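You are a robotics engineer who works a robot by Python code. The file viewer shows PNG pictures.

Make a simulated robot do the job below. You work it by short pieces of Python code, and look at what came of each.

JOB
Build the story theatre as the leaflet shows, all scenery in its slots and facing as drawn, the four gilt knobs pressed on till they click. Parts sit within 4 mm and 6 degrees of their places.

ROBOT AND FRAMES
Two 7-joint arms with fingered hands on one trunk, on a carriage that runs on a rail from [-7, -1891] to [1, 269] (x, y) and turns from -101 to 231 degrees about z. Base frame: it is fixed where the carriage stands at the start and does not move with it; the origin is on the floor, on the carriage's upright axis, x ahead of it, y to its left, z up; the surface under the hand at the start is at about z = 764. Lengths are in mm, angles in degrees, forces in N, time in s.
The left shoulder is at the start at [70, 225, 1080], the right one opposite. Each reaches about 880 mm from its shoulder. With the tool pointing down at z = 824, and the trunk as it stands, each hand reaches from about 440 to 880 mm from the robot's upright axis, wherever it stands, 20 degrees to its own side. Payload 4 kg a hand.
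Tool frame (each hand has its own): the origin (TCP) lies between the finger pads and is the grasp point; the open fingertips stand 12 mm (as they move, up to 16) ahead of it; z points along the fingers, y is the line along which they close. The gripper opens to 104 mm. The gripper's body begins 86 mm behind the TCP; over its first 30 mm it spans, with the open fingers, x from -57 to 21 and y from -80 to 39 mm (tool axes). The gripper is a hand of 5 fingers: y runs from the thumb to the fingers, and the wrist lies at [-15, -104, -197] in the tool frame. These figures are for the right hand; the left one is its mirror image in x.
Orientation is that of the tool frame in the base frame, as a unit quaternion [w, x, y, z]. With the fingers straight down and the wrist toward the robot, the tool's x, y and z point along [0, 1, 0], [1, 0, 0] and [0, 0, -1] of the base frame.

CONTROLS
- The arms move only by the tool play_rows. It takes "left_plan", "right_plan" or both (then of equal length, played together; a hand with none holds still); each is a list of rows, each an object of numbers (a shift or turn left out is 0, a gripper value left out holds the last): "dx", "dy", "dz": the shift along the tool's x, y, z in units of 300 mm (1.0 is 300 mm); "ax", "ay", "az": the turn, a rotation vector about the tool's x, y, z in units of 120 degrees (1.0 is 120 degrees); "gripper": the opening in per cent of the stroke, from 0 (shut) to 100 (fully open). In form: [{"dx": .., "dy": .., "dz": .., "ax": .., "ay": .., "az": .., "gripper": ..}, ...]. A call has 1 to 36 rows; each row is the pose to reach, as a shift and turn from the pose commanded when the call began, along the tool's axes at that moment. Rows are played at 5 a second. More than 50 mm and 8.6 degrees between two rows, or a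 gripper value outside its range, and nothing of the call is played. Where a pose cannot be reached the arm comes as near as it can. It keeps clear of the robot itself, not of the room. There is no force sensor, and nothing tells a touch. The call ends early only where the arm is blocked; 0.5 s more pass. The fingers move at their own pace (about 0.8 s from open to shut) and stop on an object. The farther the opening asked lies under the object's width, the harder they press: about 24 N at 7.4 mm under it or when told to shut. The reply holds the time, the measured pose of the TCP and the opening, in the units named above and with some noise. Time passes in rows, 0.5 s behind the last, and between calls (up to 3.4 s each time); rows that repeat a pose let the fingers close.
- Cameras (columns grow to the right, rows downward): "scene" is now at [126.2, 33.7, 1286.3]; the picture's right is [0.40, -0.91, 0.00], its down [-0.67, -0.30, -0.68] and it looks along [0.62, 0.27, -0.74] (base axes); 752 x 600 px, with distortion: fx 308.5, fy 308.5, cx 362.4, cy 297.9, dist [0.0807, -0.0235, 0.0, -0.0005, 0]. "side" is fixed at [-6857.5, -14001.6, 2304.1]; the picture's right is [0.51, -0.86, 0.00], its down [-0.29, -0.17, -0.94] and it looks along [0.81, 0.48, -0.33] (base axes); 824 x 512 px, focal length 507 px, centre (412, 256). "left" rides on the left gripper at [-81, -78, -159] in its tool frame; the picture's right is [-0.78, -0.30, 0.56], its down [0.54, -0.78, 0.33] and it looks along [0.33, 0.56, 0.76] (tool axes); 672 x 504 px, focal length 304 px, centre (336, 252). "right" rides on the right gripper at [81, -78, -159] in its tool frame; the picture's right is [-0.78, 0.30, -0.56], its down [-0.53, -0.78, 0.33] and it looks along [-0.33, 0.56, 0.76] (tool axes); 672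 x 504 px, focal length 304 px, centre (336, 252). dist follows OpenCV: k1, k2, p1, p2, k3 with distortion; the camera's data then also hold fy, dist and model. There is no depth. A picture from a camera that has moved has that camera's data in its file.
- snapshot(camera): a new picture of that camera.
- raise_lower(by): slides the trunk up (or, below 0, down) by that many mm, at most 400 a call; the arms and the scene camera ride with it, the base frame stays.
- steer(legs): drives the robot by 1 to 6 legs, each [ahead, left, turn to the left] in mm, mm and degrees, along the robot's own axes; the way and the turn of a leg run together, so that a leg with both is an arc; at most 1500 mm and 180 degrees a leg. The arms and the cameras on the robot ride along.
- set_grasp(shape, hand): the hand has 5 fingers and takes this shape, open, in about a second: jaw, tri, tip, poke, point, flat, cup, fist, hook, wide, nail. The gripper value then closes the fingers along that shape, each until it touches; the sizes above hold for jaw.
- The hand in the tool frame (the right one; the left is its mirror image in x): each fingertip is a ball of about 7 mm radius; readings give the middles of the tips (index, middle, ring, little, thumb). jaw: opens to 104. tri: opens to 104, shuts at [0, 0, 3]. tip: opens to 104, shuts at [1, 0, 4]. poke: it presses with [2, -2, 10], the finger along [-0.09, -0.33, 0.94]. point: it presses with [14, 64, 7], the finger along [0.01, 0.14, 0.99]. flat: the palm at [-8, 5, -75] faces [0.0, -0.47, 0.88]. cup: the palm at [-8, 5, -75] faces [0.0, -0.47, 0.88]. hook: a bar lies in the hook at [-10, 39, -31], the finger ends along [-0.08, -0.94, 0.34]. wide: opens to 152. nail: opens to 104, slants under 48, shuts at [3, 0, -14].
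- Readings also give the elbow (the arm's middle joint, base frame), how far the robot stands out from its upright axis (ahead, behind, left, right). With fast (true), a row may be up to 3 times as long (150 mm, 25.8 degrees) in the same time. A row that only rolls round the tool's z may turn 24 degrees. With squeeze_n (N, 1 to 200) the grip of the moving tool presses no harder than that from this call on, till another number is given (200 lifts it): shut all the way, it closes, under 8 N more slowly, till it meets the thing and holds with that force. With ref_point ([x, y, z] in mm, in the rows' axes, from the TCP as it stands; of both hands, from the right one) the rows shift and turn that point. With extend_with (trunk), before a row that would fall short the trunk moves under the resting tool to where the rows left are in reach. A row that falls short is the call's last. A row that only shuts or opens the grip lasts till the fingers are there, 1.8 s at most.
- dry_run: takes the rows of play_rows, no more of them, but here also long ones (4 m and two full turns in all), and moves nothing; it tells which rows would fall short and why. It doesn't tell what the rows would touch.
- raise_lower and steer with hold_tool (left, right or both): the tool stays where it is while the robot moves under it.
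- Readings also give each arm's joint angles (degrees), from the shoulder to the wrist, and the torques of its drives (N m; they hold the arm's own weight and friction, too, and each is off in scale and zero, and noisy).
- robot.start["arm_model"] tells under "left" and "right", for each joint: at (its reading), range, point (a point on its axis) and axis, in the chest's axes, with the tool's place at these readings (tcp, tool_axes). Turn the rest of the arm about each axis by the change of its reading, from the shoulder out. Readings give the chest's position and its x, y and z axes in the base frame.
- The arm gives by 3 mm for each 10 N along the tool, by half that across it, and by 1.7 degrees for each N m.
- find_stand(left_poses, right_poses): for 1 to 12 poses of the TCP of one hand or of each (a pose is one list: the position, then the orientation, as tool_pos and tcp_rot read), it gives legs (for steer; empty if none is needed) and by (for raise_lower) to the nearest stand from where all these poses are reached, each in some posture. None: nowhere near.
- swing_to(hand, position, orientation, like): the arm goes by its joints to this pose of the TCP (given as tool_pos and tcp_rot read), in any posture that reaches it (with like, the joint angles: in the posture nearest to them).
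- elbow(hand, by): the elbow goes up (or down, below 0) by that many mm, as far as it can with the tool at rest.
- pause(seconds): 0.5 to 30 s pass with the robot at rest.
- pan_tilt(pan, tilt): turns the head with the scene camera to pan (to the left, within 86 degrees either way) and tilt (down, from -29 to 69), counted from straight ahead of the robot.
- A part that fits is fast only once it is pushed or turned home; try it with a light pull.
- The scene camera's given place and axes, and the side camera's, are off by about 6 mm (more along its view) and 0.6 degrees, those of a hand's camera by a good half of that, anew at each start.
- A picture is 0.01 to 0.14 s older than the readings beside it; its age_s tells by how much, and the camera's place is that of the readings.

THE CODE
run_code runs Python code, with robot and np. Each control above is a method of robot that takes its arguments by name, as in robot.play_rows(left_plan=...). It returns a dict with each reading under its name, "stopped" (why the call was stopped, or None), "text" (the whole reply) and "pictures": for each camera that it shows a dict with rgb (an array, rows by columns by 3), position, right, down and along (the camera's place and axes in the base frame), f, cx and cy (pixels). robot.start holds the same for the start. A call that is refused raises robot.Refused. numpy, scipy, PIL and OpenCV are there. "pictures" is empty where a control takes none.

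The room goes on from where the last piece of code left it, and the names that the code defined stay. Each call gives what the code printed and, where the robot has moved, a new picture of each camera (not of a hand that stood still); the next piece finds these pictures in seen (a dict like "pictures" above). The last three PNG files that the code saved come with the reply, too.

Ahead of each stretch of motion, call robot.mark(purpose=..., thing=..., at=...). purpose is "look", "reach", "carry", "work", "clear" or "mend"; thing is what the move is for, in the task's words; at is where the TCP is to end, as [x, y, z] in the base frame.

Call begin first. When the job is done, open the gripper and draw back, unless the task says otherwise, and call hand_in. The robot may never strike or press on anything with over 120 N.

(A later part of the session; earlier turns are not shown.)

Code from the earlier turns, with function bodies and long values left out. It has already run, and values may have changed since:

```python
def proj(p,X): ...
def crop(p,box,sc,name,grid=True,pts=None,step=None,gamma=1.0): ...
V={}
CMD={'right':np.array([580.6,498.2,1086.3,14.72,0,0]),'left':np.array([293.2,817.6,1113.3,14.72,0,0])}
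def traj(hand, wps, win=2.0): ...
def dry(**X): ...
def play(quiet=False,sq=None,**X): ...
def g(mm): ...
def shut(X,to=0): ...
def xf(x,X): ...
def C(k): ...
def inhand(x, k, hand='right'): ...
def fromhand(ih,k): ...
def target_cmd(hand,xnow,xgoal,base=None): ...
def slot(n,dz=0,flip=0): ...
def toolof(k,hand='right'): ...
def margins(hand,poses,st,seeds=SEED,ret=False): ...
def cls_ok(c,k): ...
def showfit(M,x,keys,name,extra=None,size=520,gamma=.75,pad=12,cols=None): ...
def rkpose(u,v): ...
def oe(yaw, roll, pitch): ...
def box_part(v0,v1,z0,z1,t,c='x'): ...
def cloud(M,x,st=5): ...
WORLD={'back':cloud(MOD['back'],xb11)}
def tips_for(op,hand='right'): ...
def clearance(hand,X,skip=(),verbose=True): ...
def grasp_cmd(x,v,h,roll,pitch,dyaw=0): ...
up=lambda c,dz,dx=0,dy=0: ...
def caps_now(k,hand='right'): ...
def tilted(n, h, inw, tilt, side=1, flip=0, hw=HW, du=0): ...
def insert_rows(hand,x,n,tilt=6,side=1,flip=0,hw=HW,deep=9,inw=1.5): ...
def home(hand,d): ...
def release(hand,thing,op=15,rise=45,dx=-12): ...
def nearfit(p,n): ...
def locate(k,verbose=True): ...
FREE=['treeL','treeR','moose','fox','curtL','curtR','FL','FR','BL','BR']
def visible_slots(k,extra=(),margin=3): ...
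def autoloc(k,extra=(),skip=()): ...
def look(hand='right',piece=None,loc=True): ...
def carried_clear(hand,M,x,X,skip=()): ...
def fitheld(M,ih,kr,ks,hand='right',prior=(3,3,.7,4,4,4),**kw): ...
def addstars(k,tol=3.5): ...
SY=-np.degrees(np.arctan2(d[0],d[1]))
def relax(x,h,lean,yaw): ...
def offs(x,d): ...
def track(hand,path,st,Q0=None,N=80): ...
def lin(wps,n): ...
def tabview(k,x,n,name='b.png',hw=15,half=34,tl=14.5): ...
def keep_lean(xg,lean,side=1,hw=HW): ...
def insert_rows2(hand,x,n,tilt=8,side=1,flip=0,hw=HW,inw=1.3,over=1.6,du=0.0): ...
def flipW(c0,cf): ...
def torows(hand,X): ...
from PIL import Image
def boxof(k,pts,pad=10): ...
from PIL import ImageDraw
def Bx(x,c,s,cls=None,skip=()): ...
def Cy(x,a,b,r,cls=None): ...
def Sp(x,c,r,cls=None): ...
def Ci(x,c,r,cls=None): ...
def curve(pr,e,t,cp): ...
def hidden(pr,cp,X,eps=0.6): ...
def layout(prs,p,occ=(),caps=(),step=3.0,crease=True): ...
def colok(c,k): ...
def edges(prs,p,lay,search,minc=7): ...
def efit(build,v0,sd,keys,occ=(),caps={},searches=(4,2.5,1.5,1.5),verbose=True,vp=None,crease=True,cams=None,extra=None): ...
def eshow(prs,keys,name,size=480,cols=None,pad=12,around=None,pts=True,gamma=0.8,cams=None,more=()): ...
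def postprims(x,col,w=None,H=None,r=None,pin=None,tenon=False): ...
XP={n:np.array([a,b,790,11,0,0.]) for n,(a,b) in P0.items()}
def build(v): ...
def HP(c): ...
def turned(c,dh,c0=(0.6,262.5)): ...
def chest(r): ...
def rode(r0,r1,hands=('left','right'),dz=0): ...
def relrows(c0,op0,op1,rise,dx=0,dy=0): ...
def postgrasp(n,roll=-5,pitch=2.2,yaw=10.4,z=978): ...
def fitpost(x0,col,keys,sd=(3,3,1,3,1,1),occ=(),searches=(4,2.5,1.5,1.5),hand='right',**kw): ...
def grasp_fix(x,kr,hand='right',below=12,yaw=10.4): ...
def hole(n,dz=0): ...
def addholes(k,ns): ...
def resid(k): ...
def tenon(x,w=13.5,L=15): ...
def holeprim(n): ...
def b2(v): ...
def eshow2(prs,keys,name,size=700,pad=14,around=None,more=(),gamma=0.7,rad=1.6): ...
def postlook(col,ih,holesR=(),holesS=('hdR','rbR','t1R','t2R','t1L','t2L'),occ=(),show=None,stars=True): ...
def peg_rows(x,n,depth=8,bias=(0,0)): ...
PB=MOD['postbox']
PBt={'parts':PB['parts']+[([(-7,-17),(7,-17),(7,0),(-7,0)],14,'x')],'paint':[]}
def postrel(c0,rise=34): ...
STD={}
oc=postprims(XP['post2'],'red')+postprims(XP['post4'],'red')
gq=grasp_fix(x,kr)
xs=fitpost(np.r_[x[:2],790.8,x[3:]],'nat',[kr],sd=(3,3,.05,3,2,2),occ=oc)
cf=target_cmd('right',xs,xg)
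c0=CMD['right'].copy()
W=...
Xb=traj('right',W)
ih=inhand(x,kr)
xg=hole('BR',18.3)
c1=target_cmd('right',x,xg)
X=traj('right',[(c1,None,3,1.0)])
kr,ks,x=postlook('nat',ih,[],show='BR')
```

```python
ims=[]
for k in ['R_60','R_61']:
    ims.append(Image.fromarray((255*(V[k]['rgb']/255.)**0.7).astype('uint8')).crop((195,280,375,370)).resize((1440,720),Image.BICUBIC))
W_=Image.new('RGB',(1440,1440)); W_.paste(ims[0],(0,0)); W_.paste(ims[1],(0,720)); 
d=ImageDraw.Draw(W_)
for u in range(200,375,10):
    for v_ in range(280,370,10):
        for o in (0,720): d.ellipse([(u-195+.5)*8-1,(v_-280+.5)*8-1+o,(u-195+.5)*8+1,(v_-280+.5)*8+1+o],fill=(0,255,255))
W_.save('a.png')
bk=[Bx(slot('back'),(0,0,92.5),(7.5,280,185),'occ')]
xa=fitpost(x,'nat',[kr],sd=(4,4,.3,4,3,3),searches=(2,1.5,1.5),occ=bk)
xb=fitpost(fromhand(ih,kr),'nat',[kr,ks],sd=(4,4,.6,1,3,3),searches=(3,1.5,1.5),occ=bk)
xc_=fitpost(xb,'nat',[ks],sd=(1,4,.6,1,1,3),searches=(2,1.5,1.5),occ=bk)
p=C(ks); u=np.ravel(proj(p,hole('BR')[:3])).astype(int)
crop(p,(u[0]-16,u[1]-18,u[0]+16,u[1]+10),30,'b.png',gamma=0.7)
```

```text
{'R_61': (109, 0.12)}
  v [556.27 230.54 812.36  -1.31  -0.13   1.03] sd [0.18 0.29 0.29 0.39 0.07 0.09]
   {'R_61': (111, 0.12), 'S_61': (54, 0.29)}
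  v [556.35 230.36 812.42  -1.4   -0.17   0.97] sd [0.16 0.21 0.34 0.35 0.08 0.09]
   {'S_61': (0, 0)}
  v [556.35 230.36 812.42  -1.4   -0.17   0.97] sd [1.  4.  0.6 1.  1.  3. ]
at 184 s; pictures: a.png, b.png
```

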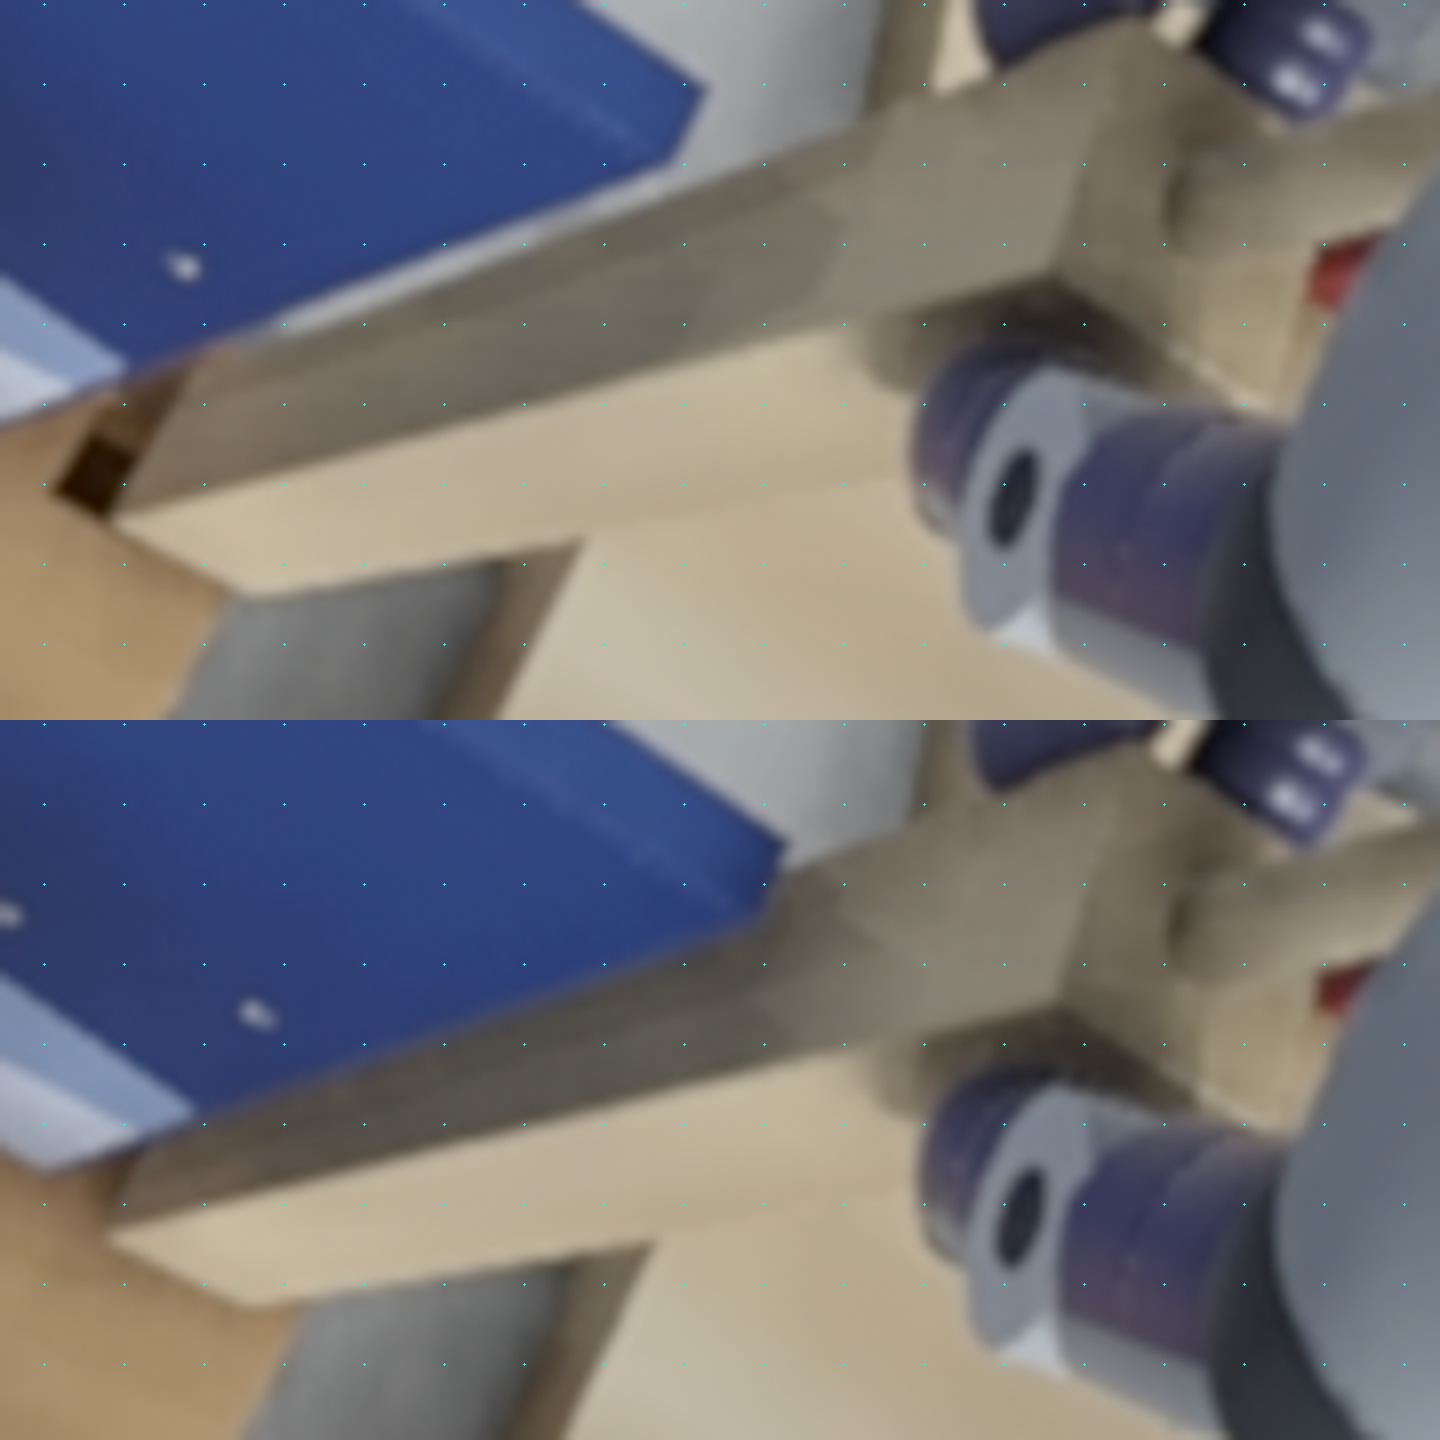

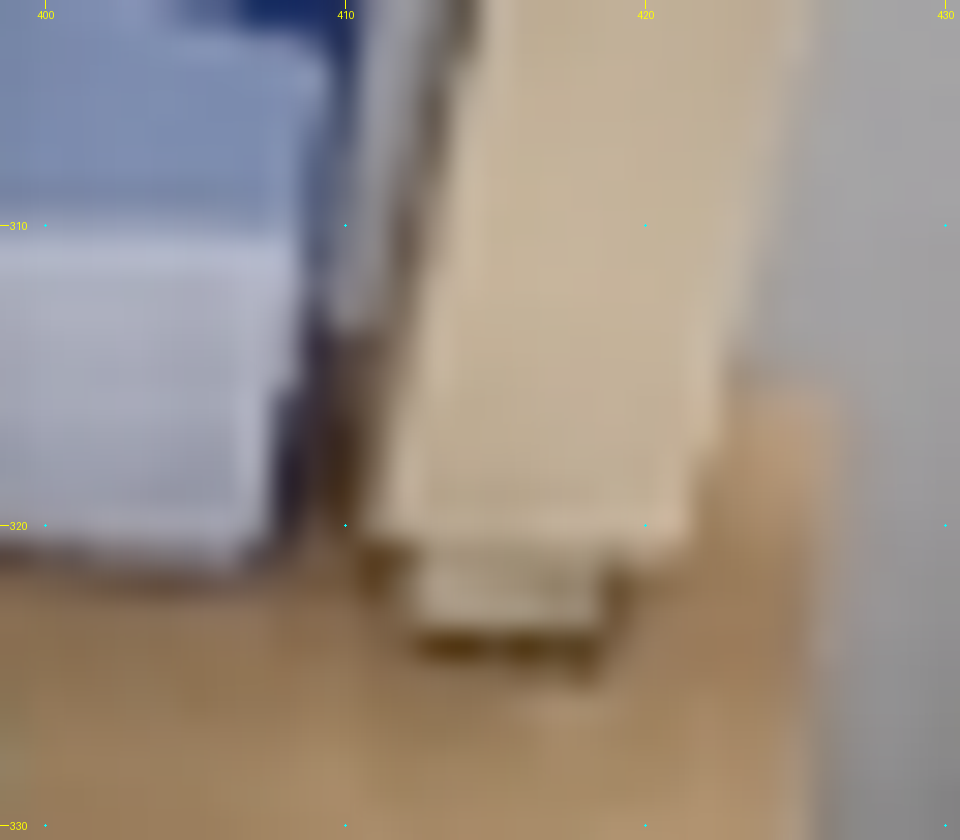

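```python
x=xb; ih=inhand(x,kr)
def peg_rows(x,n,depth=8,bias=(0,0),kyaw=0.85,hand='right'):
    tip=np.ravel(xf(x,np.array([0,0,-16.]))); d=hole(n)[:3]-tip
    xg=x.copy(); xg[:2]+=d[:2]+bias; xg[3]+=(SY-x[3])*kyaw
    c=target_cmd(hand,x,xg); z0=max(d[2]+1.6,-2) if d[2]<-1.6 else 0
    rows=[np.r_[up(c,z0*0.5),0],np.r_[up(c,min(z0,d[2]+1.3) if d[2]<-1.3 else 0),0]]
    for z in (0.4,-0.9,-2.7,-5,-depth): rows.append(np.r_[up(c,d[2]+z),0])
    return np.array(rows)
X=peg_rows(x,'BR',bias=(0,0.3)); print(np.round(X,2))
r=play(right=X)
kr,ks,x=postlook('nat',ih,[],show='BR',occ=bk)
```

```text
[[ 558.42  225.26 1000.56   -3.92    1.09   -4.56    0.  ]
 [ 558.42  225.26 1000.15   -3.92    1.09   -4.56    0.  ]
 [ 558.42  225.26  999.25   -3.92    1.09   -4.56    0.  ]
 [ 558.42  225.26  997.95   -3.92    1.09   -4.56    0.  ]
 [ 558.42  225.26  996.15   -3.92    1.09   -4.56    0.  ]
 [ 558.42  225.26  993.85   -3.92    1.09   -4.56    0.  ]
 [ 558.42  225.26  990.85   -3.92    1.09   -4.56    0.  ]]
right t 185.5 cmd [558.42 225.26 990.85  -3.92   1.09  -4.56] 
  meas-cmd [ 0.68  0.94  1.55  0.49  0.27 -0.02] open 17.0 q [99.3, 51.5, -92.4, 123.5, -120.7, 97.2, -89.5] 
  tq [12.99, -0.62, 6.68, -0.21, -0.83, 0.12, 0.05] chest z 1143.2 elbow [438.8, -89.3, 1178.1] 
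  tips [[8.6, 14.4, 4.2], [-8.7, 13.2, 3.6], [-25.3, -3.6, -66.4], [-36.9, -5.7, -70.6], [-0.1, -17.4, 3.2]]
['FR'] S_62 e [-0.01 -0.02 -0.   -0.    0.   -0.  ] n 1 rms px 0.0
R_62 e [-0.24 -0.07  0.62  0.03 -0.03  0.02] n 13 rms px 0.39
S_62 e [-0.01 -0.13  0.06  0.    0.   -0.02] n 21 rms px 0.17
pred [556.49 227.87 803.58  -2.97  -0.16   0.95]
   {'R_62': (115, 0.1), 'S_62': (52, 0.34)}
  v [556.76 227.52 803.17  -4.06  -0.17   0.91] sd [0.15 0.21 0.36 0.38 0.08 0.09]
tenon tip - hole [ 0.72 -0.41 -7.43] yaw err -0.7
at 185 s; pictures: scene, right, side, a.png
```

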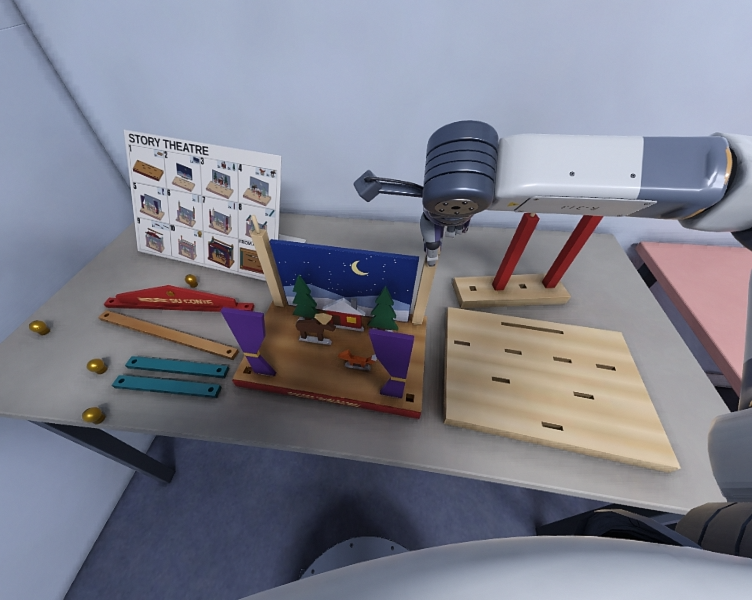

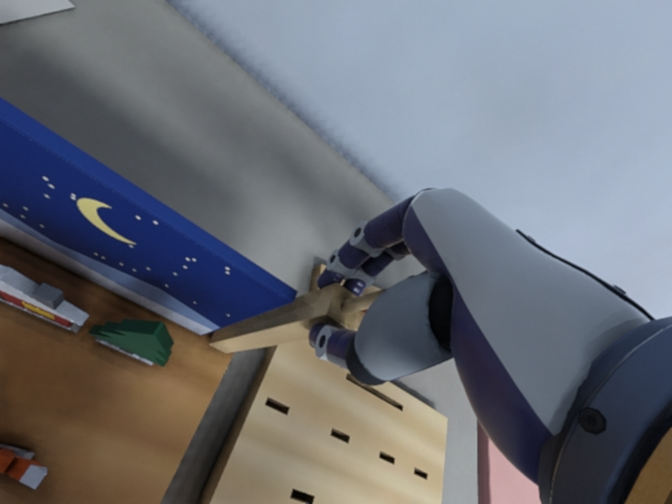

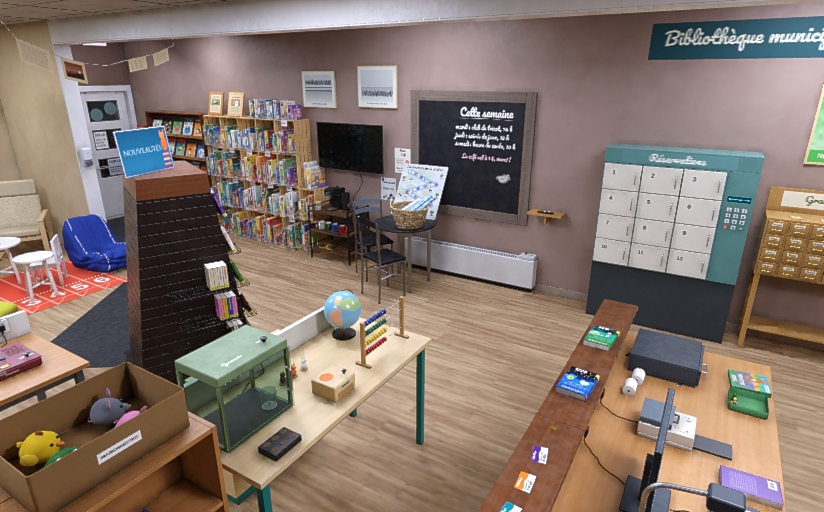

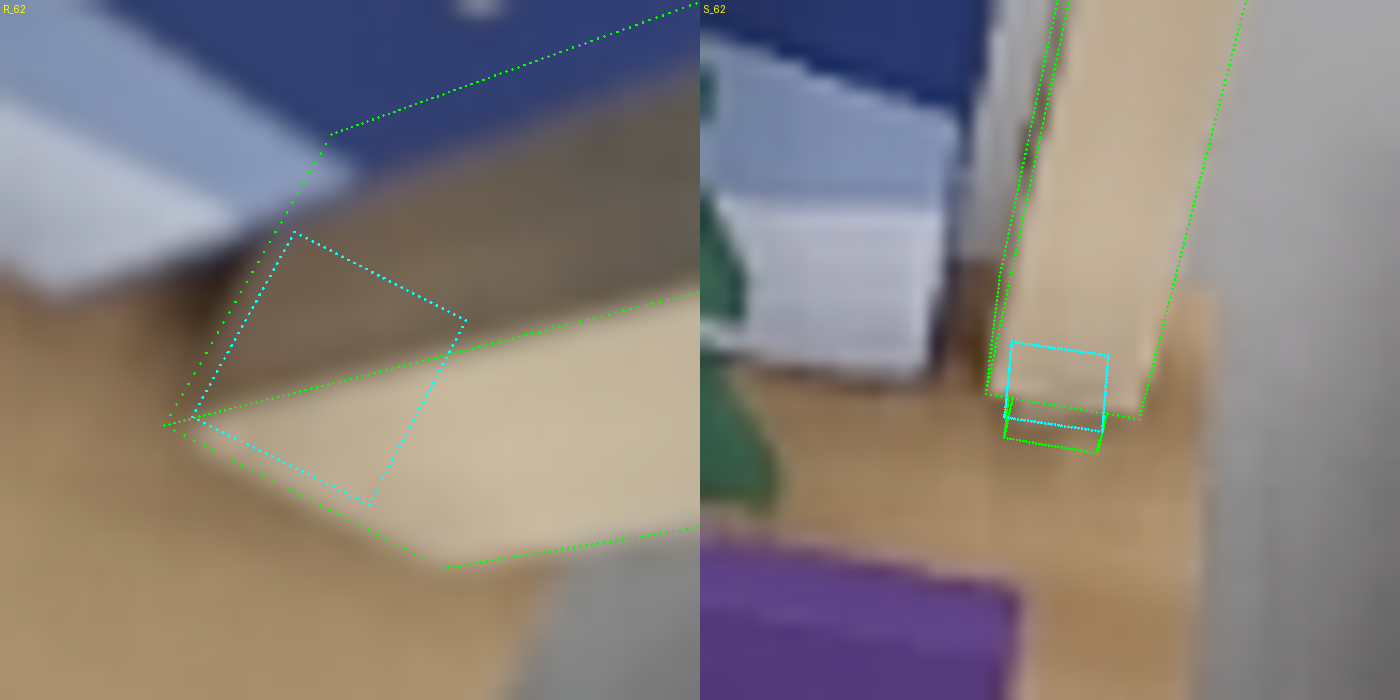

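```python
ih=inhand(x,kr)
def posthome(x,over=2.5):
    c=CMD['right'].copy(); top_=np.ravel(xf(x,np.array([0,0,185.]))); d=(x[:2]-top_[:2])*0.8; D=x[2]-794.6+over
    X=np.array([np.r_[up(c,-D*f,*(d*min(1,f*1.6))),0] for f in (0.25,0.55,0.85,1)]); return play(right=X)
r=posthome(x)
kr,ks,x=postlook('nat',ih,[],show='BR',occ=bk)
```

```text
right t 186.8 cmd [559.02 227.57 979.78  -3.92   1.09  -4.56] 
  meas-cmd [0.38 2.33 2.62 0.58 0.42 0.14] open 17.0 q [98.2, 51.0, -93.0, 123.4, -122.2, 96.7, -88.6] 
  tq [10.12, 0.4, 4.32, -0.42, -0.11, 0.0, -0.03] chest z 1145.0 elbow [436.7, -83.5, 1176.5] 
  tips [[8.6, 14.4, 4.2], [-8.7, 13.2, 3.6], [-25.3, -3.6, -66.4], [-36.9, -5.7, -70.6], [-0.1, -17.4, 3.2]]
['FR'] S_63 e [-0.01 -0.02 -0.   -0.    0.   -0.  ] n 1 rms px 0.0
R_63 e [-0.42 -0.69  0.77  0.04  0.05  0.05] n 14 rms px 0.45
S_63 e [ 0.07 -0.14 -0.03  0.    0.01 -0.01] n 22 rms px 0.17
pred [557.64 230.73 794.01  -4.02  -0.43   0.96]
   {'R_63': (109, 0.11), 'S_63': (50, 0.48)}
  v [557.19 227.56 794.02  -4.6   -0.28   0.07] sd [0.16 0.22 0.38 0.39 0.08 0.09]
tenon tip - hole [  1.16  -0.61 -16.58] yaw err -1.2
at 187 s; pictures: scene, right, side, a.png
```

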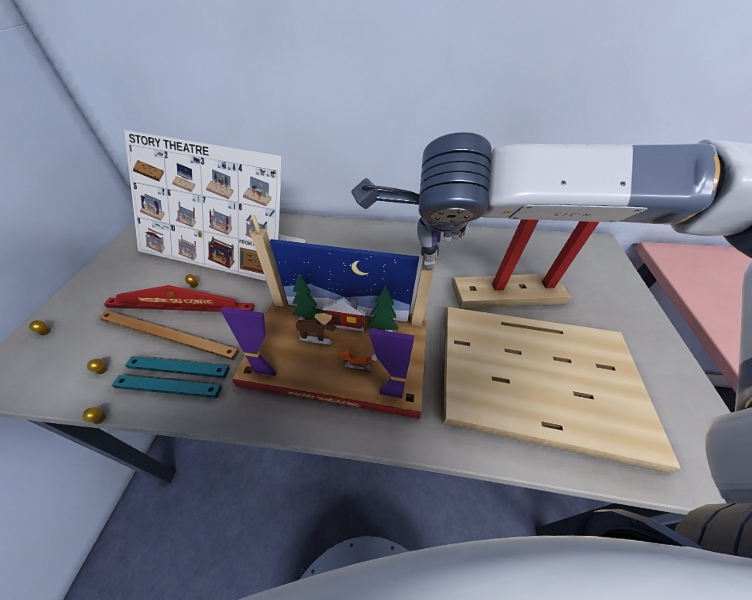

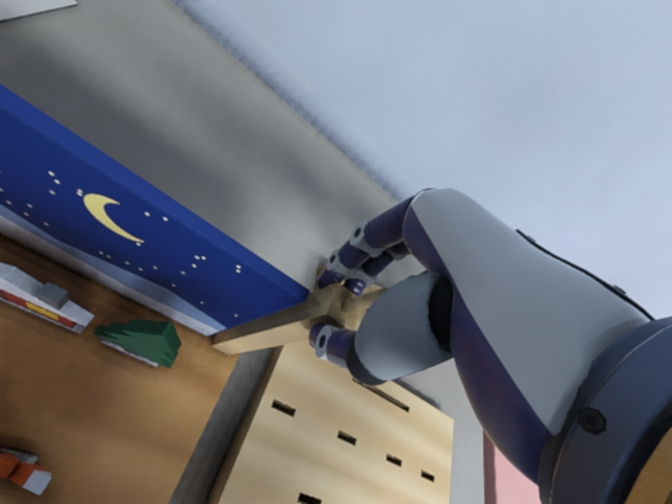

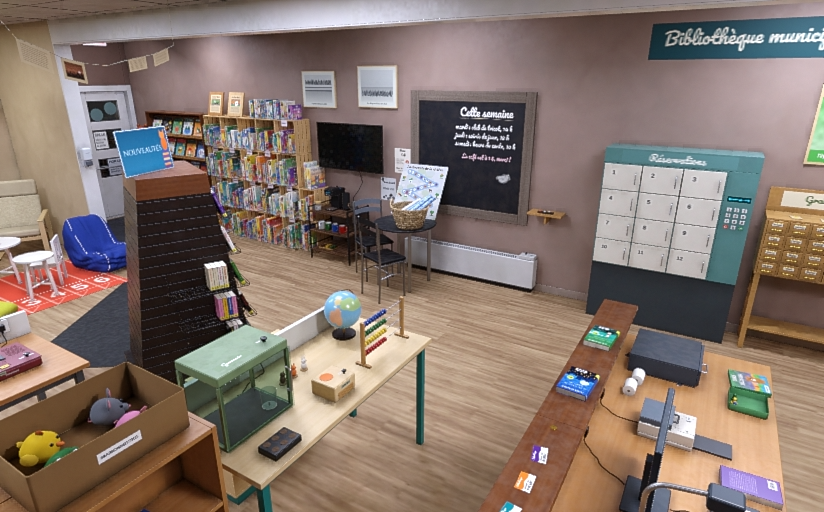

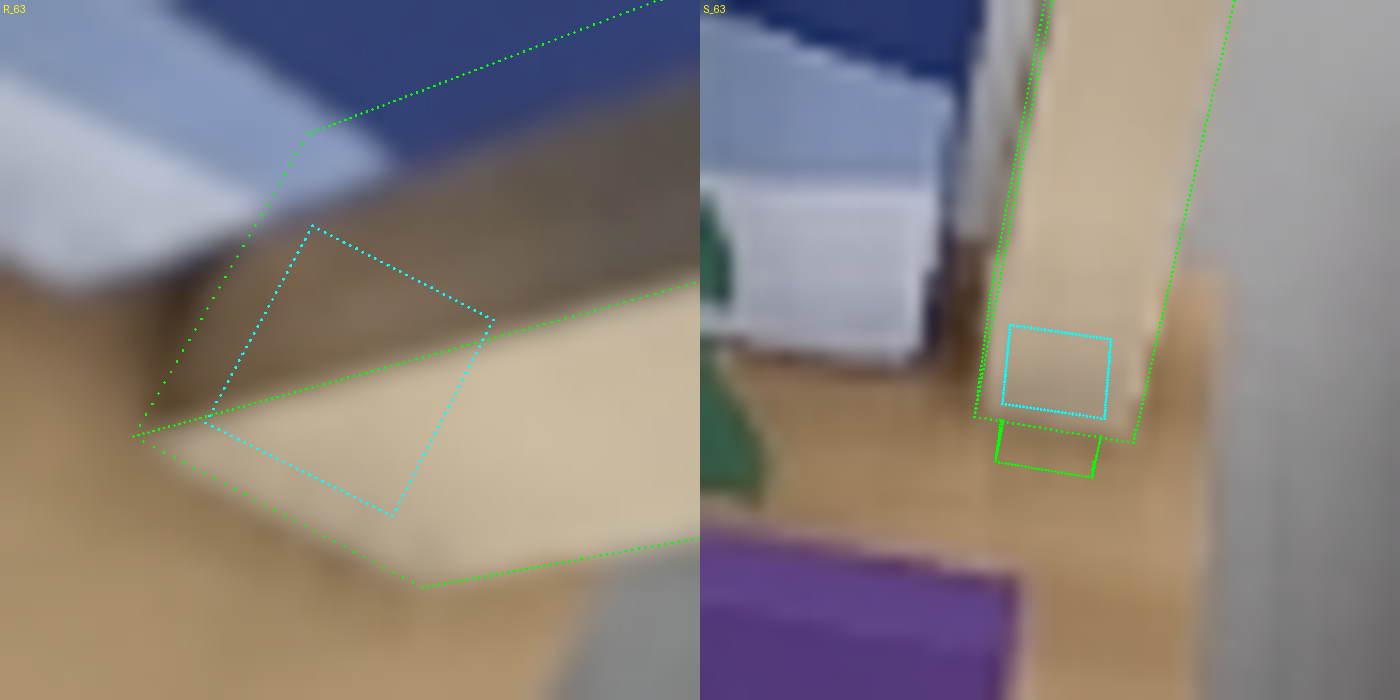

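```python
am=robot.start['arm_model']
print(am['right']['range'],am['left']['range'])
st=(264,19.4,1146)
q_now=np.array([[98.2, 51.0, -93.0, 123.4, -122.2, 96.7, -88.6]])
seeds=np.vstack([q_now,[[102,2,-105,82,-37,92,75],[100,50,-90,110,-90,80,-20],[110,30,-100,100,-60,90,40]]])
def mg(c,st=st,hand='right',seeds=seeds):
    m,q=margins(hand,[HP(c)],st,seeds=seeds,ret=True); return round(float(m[0])),np.round(q[0]).astype(int).tolist()
for nm,P in [('p2',(691,35,978)),('p4',(712,-83,978))]:
    for yaw in (10.4,-79.6,-169.6):
        for roll in (0,8): print(nm,yaw,roll,mg(np.r_[P,oe(yaw,roll,2)]))
for nm,P in [('FL',(399,554,982)),('FL+',(410,560,1090)),('FR',(381,238,982)),('FR+',(381,230,1030))]:
    for yaw in (-3.4,-183.4):
        for roll in (0,8): print(nm,yaw,roll,mg(np.r_[P,oe(yaw,roll,2)]))
```

```text
[[-66.0, 170.0], [-23.0, 147.0], [-147.0, 147.0], [2.0, 144.0], [-164.0, 164.0], [-115.0, 115.0], [-172.0, 172.0]] [[-66.0, 170.0], [-23.0, 147.0], [-147.0, 147.0], [2.0, 144.0], [-164.0, 164.0], [-115.0, 115.0], [-172.0, 172.0]]
p2 10.4 0 (31, [101, 77, -98, 101, -110, 60, -141])
p2 10.4 8 (27, [99, 80, -96, 99, -102, 55, -145])
p2 -79.6 0 (11, [112, 49, -120, 83, -104, 104, -53])
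p2 -79.6 8 (13, [112, 53, -118, 90, -110, 102, -45])
p2 -169.6 0 (-99, [97, 26, -125, 16, -60, 115, -5])
p2 -169.6 8 (-78, [100, 27, -131, 24, -60, 115, 3])
p4 10.4 0 (7, [100, 84, -97, 88, -99, 55, -165])
p4 10.4 8 (2, [88, 85, -84, 84, -89, 54, -170])
p4 -79.6 0 (15, [109, 61, -114, 78, -116, 100, -68])
p4 -79.6 8 (17, [107, 66, -110, 85, -121, 98, -62])
p4 -169.6 0 (-70, [100, 40, -120, 25, -73, 115, -12])
p4 -169.6 8 (-62, [100, 38, -121, 25, -78, 115, -9])
FL -3.4 0 (11, [115, -12, -107, 90, -98, 90, -56])
FL -3.4 8 (15, [114, -8, -106, 97, -104, 86, -48])
FL -183.4 0 (14, [96, -9, -96, 51, -42, 94, 83])
FL -183.4 8 (7, [97, -16, -100, 39, -40, 102, 83])
FL+ -3.4 0 (12, [128, -11, -103, 83, -87, 91, -68])
FL+ -3.4 8 (16, [127, -7, -102, 90, -91, 87, -60])
FL+ -183.4 0 (9, [108, -14, -99, 37, -31, 105, 81])
FL+ -183.4 8 (-55, [106, -23, -102, 16, -31, 115, 80])
FR -3.4 0 (-85, [126, 36, -114, 144, -105, 92, -45])
FR -3.4 8 (-99, [121, 45, -111, 144, -113, 92, -45])
FR -183.4 0 (27, [103, 48, -101, 114, -43, 88, 86])
FR -183.4 8 (24, [105, 42, -104, 111, -42, 91, 90])
FR+ -3.4 0 (-69, [133, 41, -108, 144, -95, 93, -53])
FR+ -3.4 8 (-99, [129, 50, -104, 144, -100, 92, -52])
FR+ -183.4 0 (24, [110, 48, -101, 113, -37, 91, 86])
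FR+ -183.4 8 (21, [112, 43, -105, 111, -36, 94, 90])
at 187 s; pictures: none, as the robot has not moved
```

```python
WORLD['pBR']=cloud(PB,hole('BR')); FREE.remove('BR')
xq=fitpost(XP['post2'],'red',['R_58','R_59','S_58','S_59'],sd=(3,3,.3,1.5,.4,.4)); 
XP['post2']=xq; WORLD['post2']=cloud(PB,xq)
Xr=postrel(CMD['right']); c1=Xr[-1,:6]
robot.mark(purpose='clear',thing='natural post',at=[float(v) for v in c1[:3]])
r=play(right=Xr,quiet=True)
kr,ks=look('right')
for k,hs in ((kr,[]),(ks,('hdR','rbR','t1R','t2R','t1L','t2L'))):
    addstars(k); addholes(k,hs); locate(k)
STD['BR']=fitpost(hole('BR'),'nat',[kr,ks],sd=(.5,.5,.3,1,1,1),occ=bk)
gp=postgrasp('post2',roll=5); gp[:2]+=[-0.6,-1.3]; print(gp)
W=[(np.r_[c1[0]+2,c1[1]-20,1046,c1[3:]],g(40),20),(np.array([665,70,1066,8,2.2,4.]),g(40),44),(up(gp,72),g(40),24),(up(gp,22),g(40),16)]
Xa=traj('right',W); print(clearance('right',Xa))
d=dry(right=Xa); assert 'every row' in d['text']
robot.mark(purpose='reach',thing='red post',at=[float(v) for v in gp[:3]])
r=play(right=Xa)
kr,ks=look('right')
oc=postprims(XP['post4'],'red')
x=fitpost(np.r_[XP['post2'][:2],790.6,XP['post2'][3:]],'red',[kr],sd=(3,3,.05,3,1,1),occ=oc,searches=(6,3,1.5,1.5))
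eshow(postprims(x,'red'),[kr,ks],'a.png',size=600,more=oc)
gq=grasp_fix(x,kr); print(gq,gp)
```

```text
{'R_58': (160, 0.56), 'R_59': (190, 0.66), 'S_58': (93, 0.24), 'S_59': (93, 0.23)}
  v [691.8   34.98 790.09   9.49  -0.19  -0.05] sd [0.17 0.07 0.21 0.26 0.05 0.03]
['FR'] S_64 e [-0.02 -0.03 -0.01 -0.    0.   -0.  ] n 1 rms px 0.0
R_64 e [ 0.5  -0.46  1.24  0.13 -0.04 -0.  ] n 14 rms px 0.36
S_64 e [ 0.01 -0.07  0.07 -0.    0.   -0.01] n 21 rms px 0.16
   {'R_64': (130, 0.27), 'S_64': (58, 0.42)}
  v [556.95 228.18 794.79  -3.81  -0.02   0.07] sd [0.16 0.21 0.26 0.39 0.07 0.08]
[690.47  33.41 978.    10.21   2.19   5.  ]
clearance (mm,row,part): {'post2': (7.6, 12, 2), 'pBR': (10.4, 1, 4)}
{'back': (34.9, 0, 4), 'post2': (7.6, 12, 2), 'post4': (61.8, 12, 8), 'house': (170.1, 0, 4), 'treeR': (99.2, 0, 4), 'treeL': (241.4, 0, 4), 'fox': (201.0, 0, 4), 'moose': (211.8, 0, 4), 'curtR': (135.8, 0, 5), 'curtL': (232.1, 0, 14), 'pBL': (247.3, 0, 14), 'pBR': (10.4, 1, 4)}
13 rows: every row is in reach
right fingertips at the last pose, as now bent (base frame): [[717.0, 47.0, 1000.0], [720.0, 31.0, 998.0], [688.0, 4.0, 1054.0], [689.0, -8.0, 1060.0], [665.0, 30.0, 998.0]]
right t 191.8 cmd [ 690.47   33.41 1000.     10.21    2.19    5.  ] 
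  meas-cmd [ 2.03  0.29  2.8   0.27 -0.19 -0.06] open 40.3 q [94.7, 78.6, -87.2, 99.0, -104.6, 61.3, -145.7] 
  tq [10.28, -0.97, 7.77, 0.15, -0.45, -0.82, 0.09] chest z 1145.2 elbow [332.3, -207.3, 1150.8] 
  tips [[8.0, 27.5, 3.5], [-8.4, 27.4, 3.9], [-25.2, -7.3, -54.8], [-36.4, -7.5, -62.5], [0.1, -27.4, 2.9]]
['FR'] S_65 e [-0.02  0.05 -0.01  0.    0.    0.  ] n 1 rms px 0.0
   {'R_65': (148, 0.52)}
  v [692.21  34.4  790.59   9.59  -0.03  -0.06] sd [0.23 0.16 0.05 0.47 0.07 0.05]
[691.21  33.76 975.53  10.21   2.19   5.  ] [690.47  33.41 978.    10.21   2.19   5.  ]
at 192 s; pictures: scene, right, side, a.png
```

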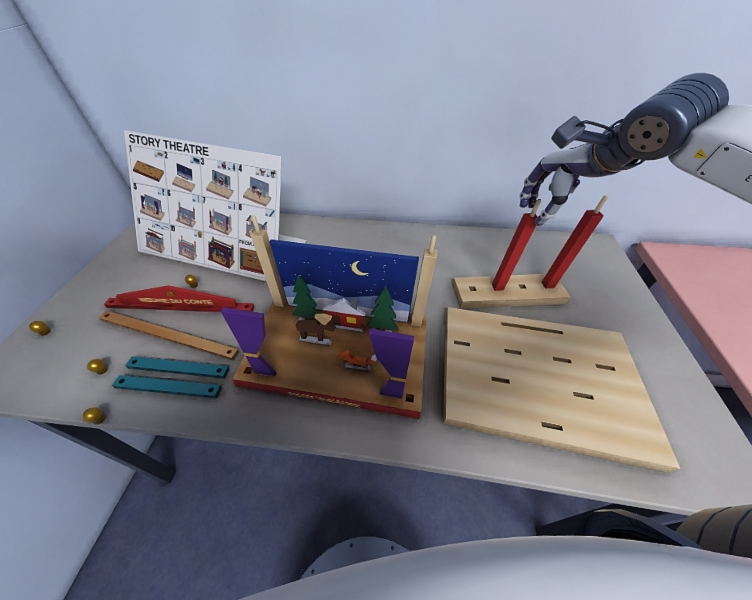

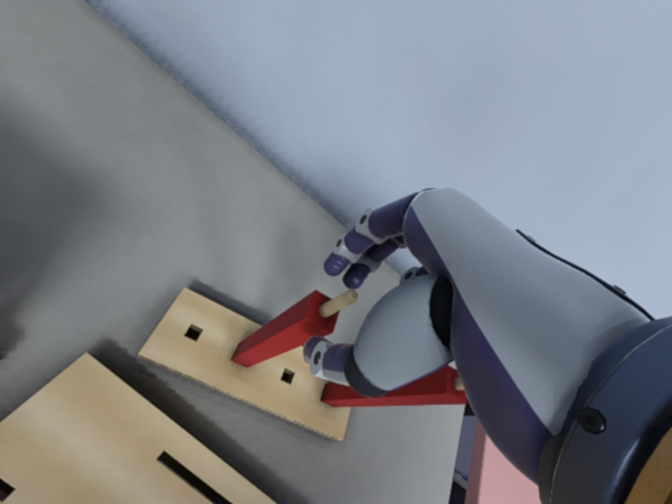

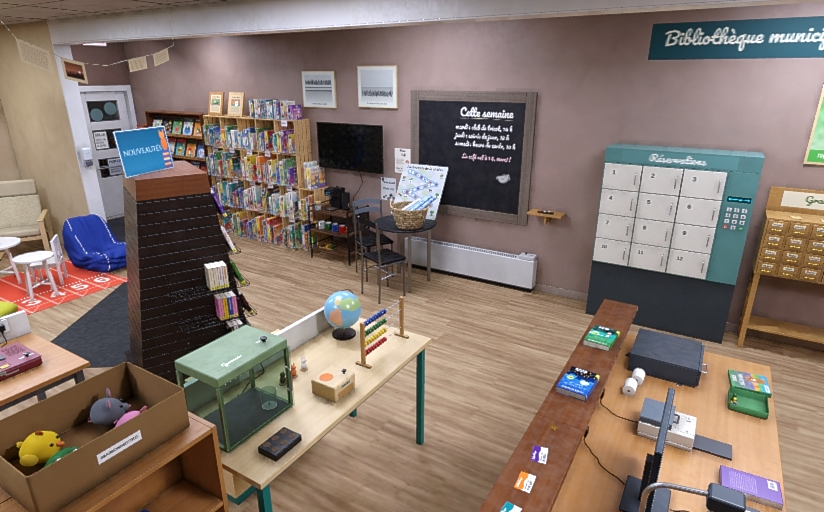

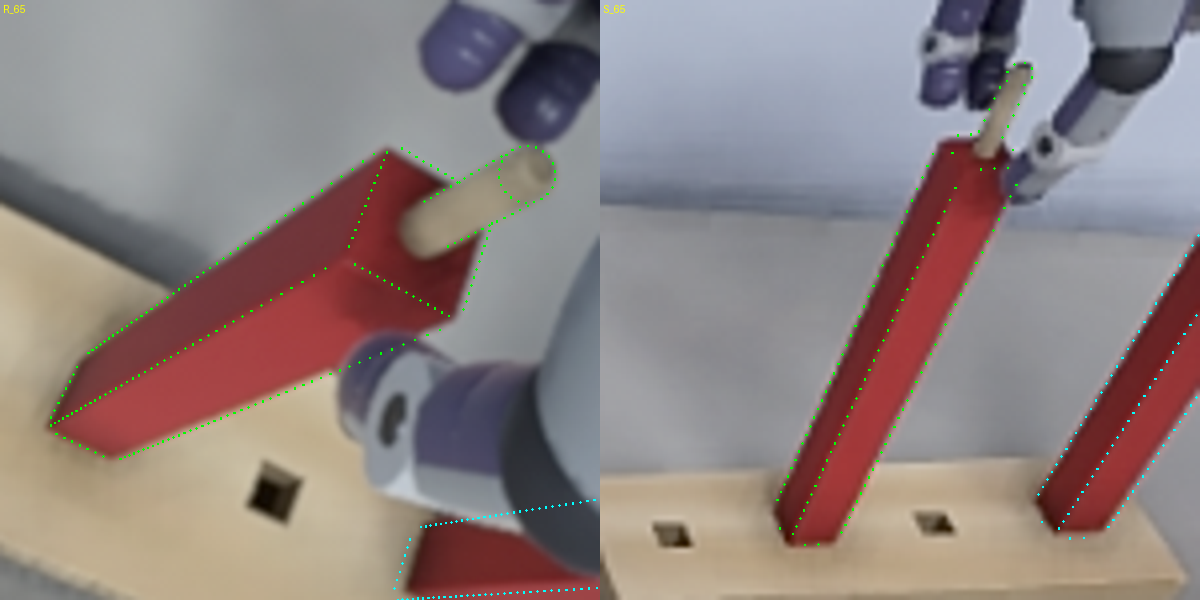

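```python
gq[0]+=1.0
X=traj('right',[(np.r_[gq[:2],gq[2]+12,gq[3:]],g(38),8),(gq,g(34),8)])
r=play(right=shut(X),sq=10)
kr,ks=look('right')
xs=fitpost(np.r_[x[:2],790.3,x[3:]],'red',[kr],sd=(3,3,.05,3,2,2),occ=oc)
ih=inhand(xs,kr)
print(toolof(kr), xf(xs,np.array([0,0,185.])))
WORLD.pop('post2',None)
xg=hole('FL',23); xg[1]+=8; xg[0]+=2
cf=target_cmd('right',xs,xg); print(cf)
c0=CMD['right'].copy()
W=[(up(c0,24,0),None,9),(up(c0,48,-8,2),None,18),(np.r_[490,150,1095,2,cf[4:]],None,44),(np.r_[452,250,1102,cf[3:]],None,40),(np.r_[445,520,1100,cf[3:]],None,44),(np.r_[cf[0]+32,cf[1]+12,1060,cf[3:]],None,30),(up(cf,14,6,3),None,22),(cf,None,8)]
Xb=traj('right',W); print(np.round(Xb,1))
print(clearance('right',Xb)); print(carried_clear('right',PBt,xs,Xb))
d=dry(right=Xb)
```

```text
right t 194.7 cmd [692.21  33.76 975.53  10.21   2.19   5.  ] 
  meas-cmd [ 2.19  0.94  2.67  0.27 -0.19 -0.06] open 20.9 q [92.0, 78.7, -88.2, 99.2, -106.3, 57.8, -144.6] 
  tq [10.52, -0.11, 8.42, 0.12, -0.3, -0.82, -0.01] chest z 1145.1 elbow [332.2, -206.5, 1149.4] 
  tips [[8.7, 15.5, 4.9], [-9.6, 17.1, 3.2], [-25.8, -7.8, -59.9], [-36.4, -8.2, -65.8], [-0.4, -15.7, 2.3]]
['FR'] S_66 e [-0.03 -0.01 -0.01 -0.    0.   -0.  ] n 1 rms px 0.0
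   {'R_66': (140, 0.34)}
  v [691.32  33.04 790.29   9.74   0.78  -0.02] sd [0.23 0.14 0.05 0.43 0.06 0.05]
[692.39  33.8  978.25  10.48   2.04   4.81] [[693.77  33.53 975.28]]
[ 399.62  562.14 1002.84   -2.89    2.97    5.02]
[[ 692.2   33.8  977.9   10.2    2.2    5.     0. ]
 [ 692.2   33.8  984.4   10.2    2.2    5.     0. ]
 [ 692.    33.8  993.6   10.2    2.2    5.     0. ]
 [ 689.7   34.4 1005.8   10.2    2.2    5.     0. ]
 [ 678.4   39.8 1020.9    9.9    2.2    5.     0. ]
 [ 652.1   54.7 1035.3    8.8    2.3    5.     0. ]
 [ 616.3   75.7 1048.5    7.3    2.5    5.     0. ]
 [ 580.4   96.8 1061.7    5.8    2.6    5.     0. ]
 [ 544.5  117.9 1074.9    4.3    2.7    5.     0. ]
 [ 510.1  140.1 1087.4    2.8    2.9    5.     0. ]
 [ 484.9  169.1 1095.4    1.1    3.     5.     0. ]
 [ 469.1  204.9 1098.8   -0.7    3.     5.     0. ]
 [ 457.2  243.1 1101.    -2.2    3.     5.     0. ]
 [ 451.3  284.4 1101.7   -2.9    3.     5.     0. ]
 [ 450.   328.  1101.4   -2.9    3.     5.     0. ]
 [ 448.8  371.7 1101.1   -2.9    3.     5.     0. ]
 [ 447.7  415.3 1100.8   -2.9    3.     5.     0. ]
 [ 446.6  459.  1100.5   -2.9    3.     5.     0. ]
 [ 445.   500.7 1098.4   -2.9    3.     5.     0. ]
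 [ 441.3  533.3 1088.7   -2.9    3.     5.     0. ]
 [ 435.5  556.9 1072.1   -2.9    3.     5.     0. ]
 [ 427.6  569.3 1054.3   -2.9    3.     5.     0. ]
 [ 417.2  569.1 1036.    -2.9    3.     5.     0. ]
 [ 408.   565.9 1020.3   -2.9    3.     5.     0. ]
 [ 402.7  563.7 1010.    -2.9    3.     5.     0. ]
 [ 400.4  562.5 1004.7   -2.9    3.     5.     0. ]
 [ 399.6  562.1 1002.8   -2.9    3.     5.     0. ]]
clearance (mm,row,part): {'curtL': (12.4, 26, 2)}
{'back': (133.3, 11, 0), 'post4': (53.4, 0, 12), 'house': (207.2, 15, 2), 'treeR': (164.4, 14, 2), 'fox': (236.2, 26, 2), 'curtR': (116.7, 14, 4), 'pBR': (89.4, 10, 0), 'treeL': (150.7, 26, 2), 'moose': (170.2, 26, 2), 'curtL': (12.4, 26, 2), 'pBL': (124.8, 19, 0)}
carried clearance {'moose': (20.6, 16), 'curtL': (8.4, 26)}
{'back': (77.8, 11), 'post4': (90.8, 2), 'house': (61.7, 15), 'treeR': (49.7, 13), 'treeL': (64.5, 17), 'fox': (54.9, 15), 'moose': (20.6, 16), 'curtR': (50.8, 14), 'curtL': (8.4, 26), 'pBL': (107.4, 18), 'pBR': (60.7, 10)}
27 rows: every row is in reach
right fingertips at the last pose, as now bent (base frame): [[414.0, 570.0, 1001.0], [414.0, 552.0, 1000.0], [386.0, 532.0, 1060.0], [384.0, 520.0, 1065.0], [382.0, 562.0, 1000.0]]
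at 195 s; pictures: scene, right, side
```

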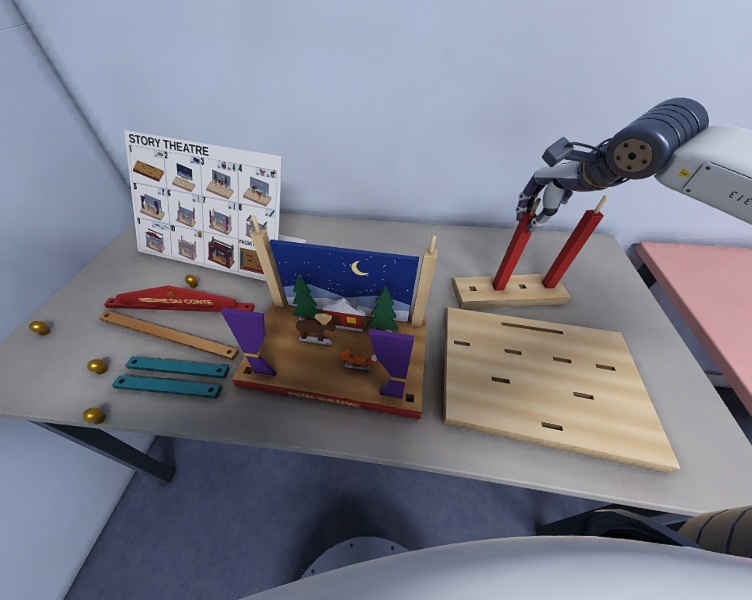

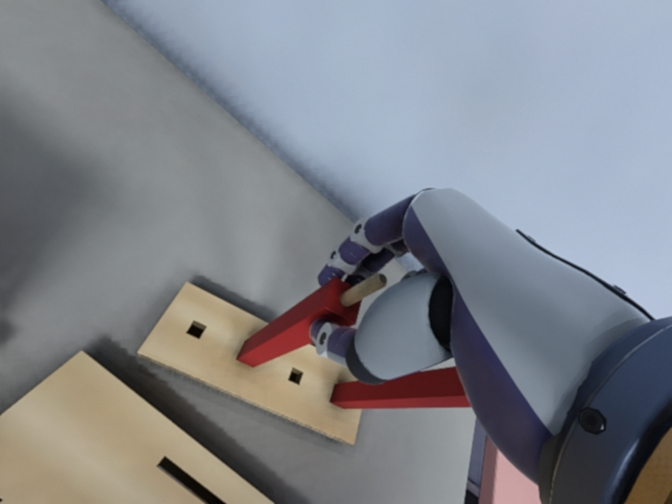

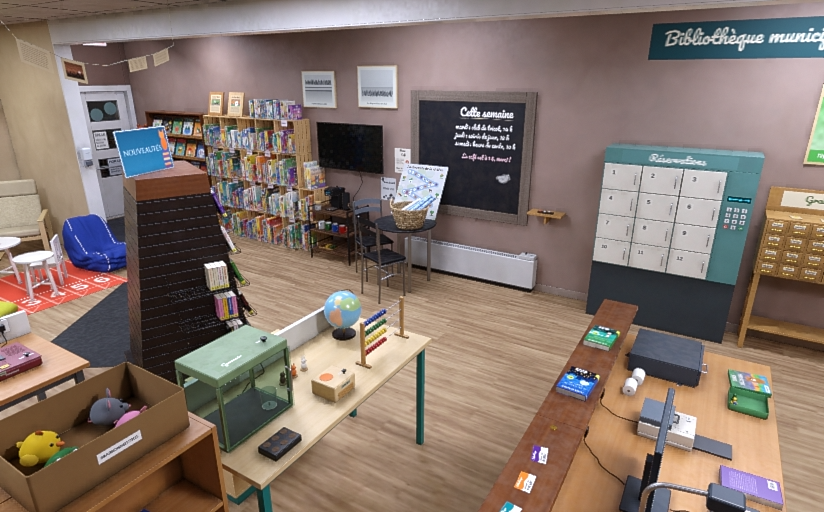

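```python
W=[(up(c0,24,0),None,9),(up(c0,48,-8,2),None,18),(np.r_[490,150,1100,2,cf[4:]],None,44),(np.r_[452,250,1118,cf[3:]],None,40),(np.r_[443,520,1118,cf[3:]],None,44),(np.r_[cf[0]+32,cf[1]+12,1065,cf[3:]],None,30),(up(cf,14,6,3),None,22),(cf,None,8)]
Xb=traj('right',W); print(carried_clear('right',PBt,xs,Xb))
d=dry(right=Xb); assert 'every row' in d['text']
robot.mark(purpose='carry',thing='red post',at=[float(v) for v in cf[:3]])
r=play(right=Xb)
cuL=[Bx(slot('curtL'),(0,0,94.5),(7.6,41.6,189),'occ'),Bx(slot('curtL'),(0,-11,160),(7.6,64,58),'occ')]
kr,ks,x=postlook('red',ih,['hdR','rbR','t1R','t2R','t1L','t2L'],holesS=('t1R','t2R','t1L','t2L'),show='FL',occ=cuL)
eshow(postprims(x,'red'),[kr,ks],'b.png',size=600,pad=20)
```

```text
carried clearance {'curtL': (8.4, 27)}
{'back': (78.9, 11), 'post4': (90.8, 2), 'house': (66.0, 15), 'treeR': (51.8, 13), 'treeL': (66.4, 17), 'fox': (70.1, 14), 'moose': (33.8, 16), 'curtR': (51.5, 14), 'curtL': (8.4, 27), 'pBL': (108.5, 19), 'pBR': (60.4, 11)}
28 rows: every row is in reach
right fingertips at the last pose, as now bent (base frame): [[414.0, 570.0, 1001.0], [414.0, 552.0, 1000.0], [386.0, 532.0, 1060.0], [384.0, 520.0, 1065.0], [382.0, 562.0, 1000.0]]
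right t 200.6 cmd [ 399.62  562.14 1002.84   -2.89    2.97    5.02] 
  meas-cmd [-1.92 -0.14 -0.94  0.48  0.34 -0.24] open 20.0 q [107.4, -8.7, -97.1, 93.5, -109.5, 97.9, -56.2] 
  tq [14.77, 2.03, 6.02, -1.33, -0.81, 0.51, 0.07] chest z 1146.4 elbow [418.1, 253.1, 1243.6] 
  tips [[7.3, 16.3, 3.5], [-8.4, 16.1, 4.1], [-24.9, -5.5, -66.1], [-35.9, -5.6, -71.2], [-0.4, -15.7, 2.3]]
['FR'] S_67 e [ 0.01  0.04 -0.    0.   -0.    0.  ] n 1 rms px 0.0
R_67 e [ 0.63 -0.7   0.52 -0.   -0.01 -0.07] n 5 rms px 0.11
S_67 e [ 0.19 -0.16 -0.21  0.01 -0.   -0.01] n 15 rms px 0.2
pred [400.2  560.62 815.43  -3.21  -0.35  -0.03]
   {'R_67': (155, 0.25), 'S_67': (58, 0.18)}
  v [398.65 562.7  815.48  -2.89  -0.16   0.39] sd [0.15 0.14 0.26 0.37 0.06 0.06]
tenon tip - hole [-0.39  9.24  4.88] yaw err 0.5
at 201 s; pictures: scene, right, side, a.png, b.png
```

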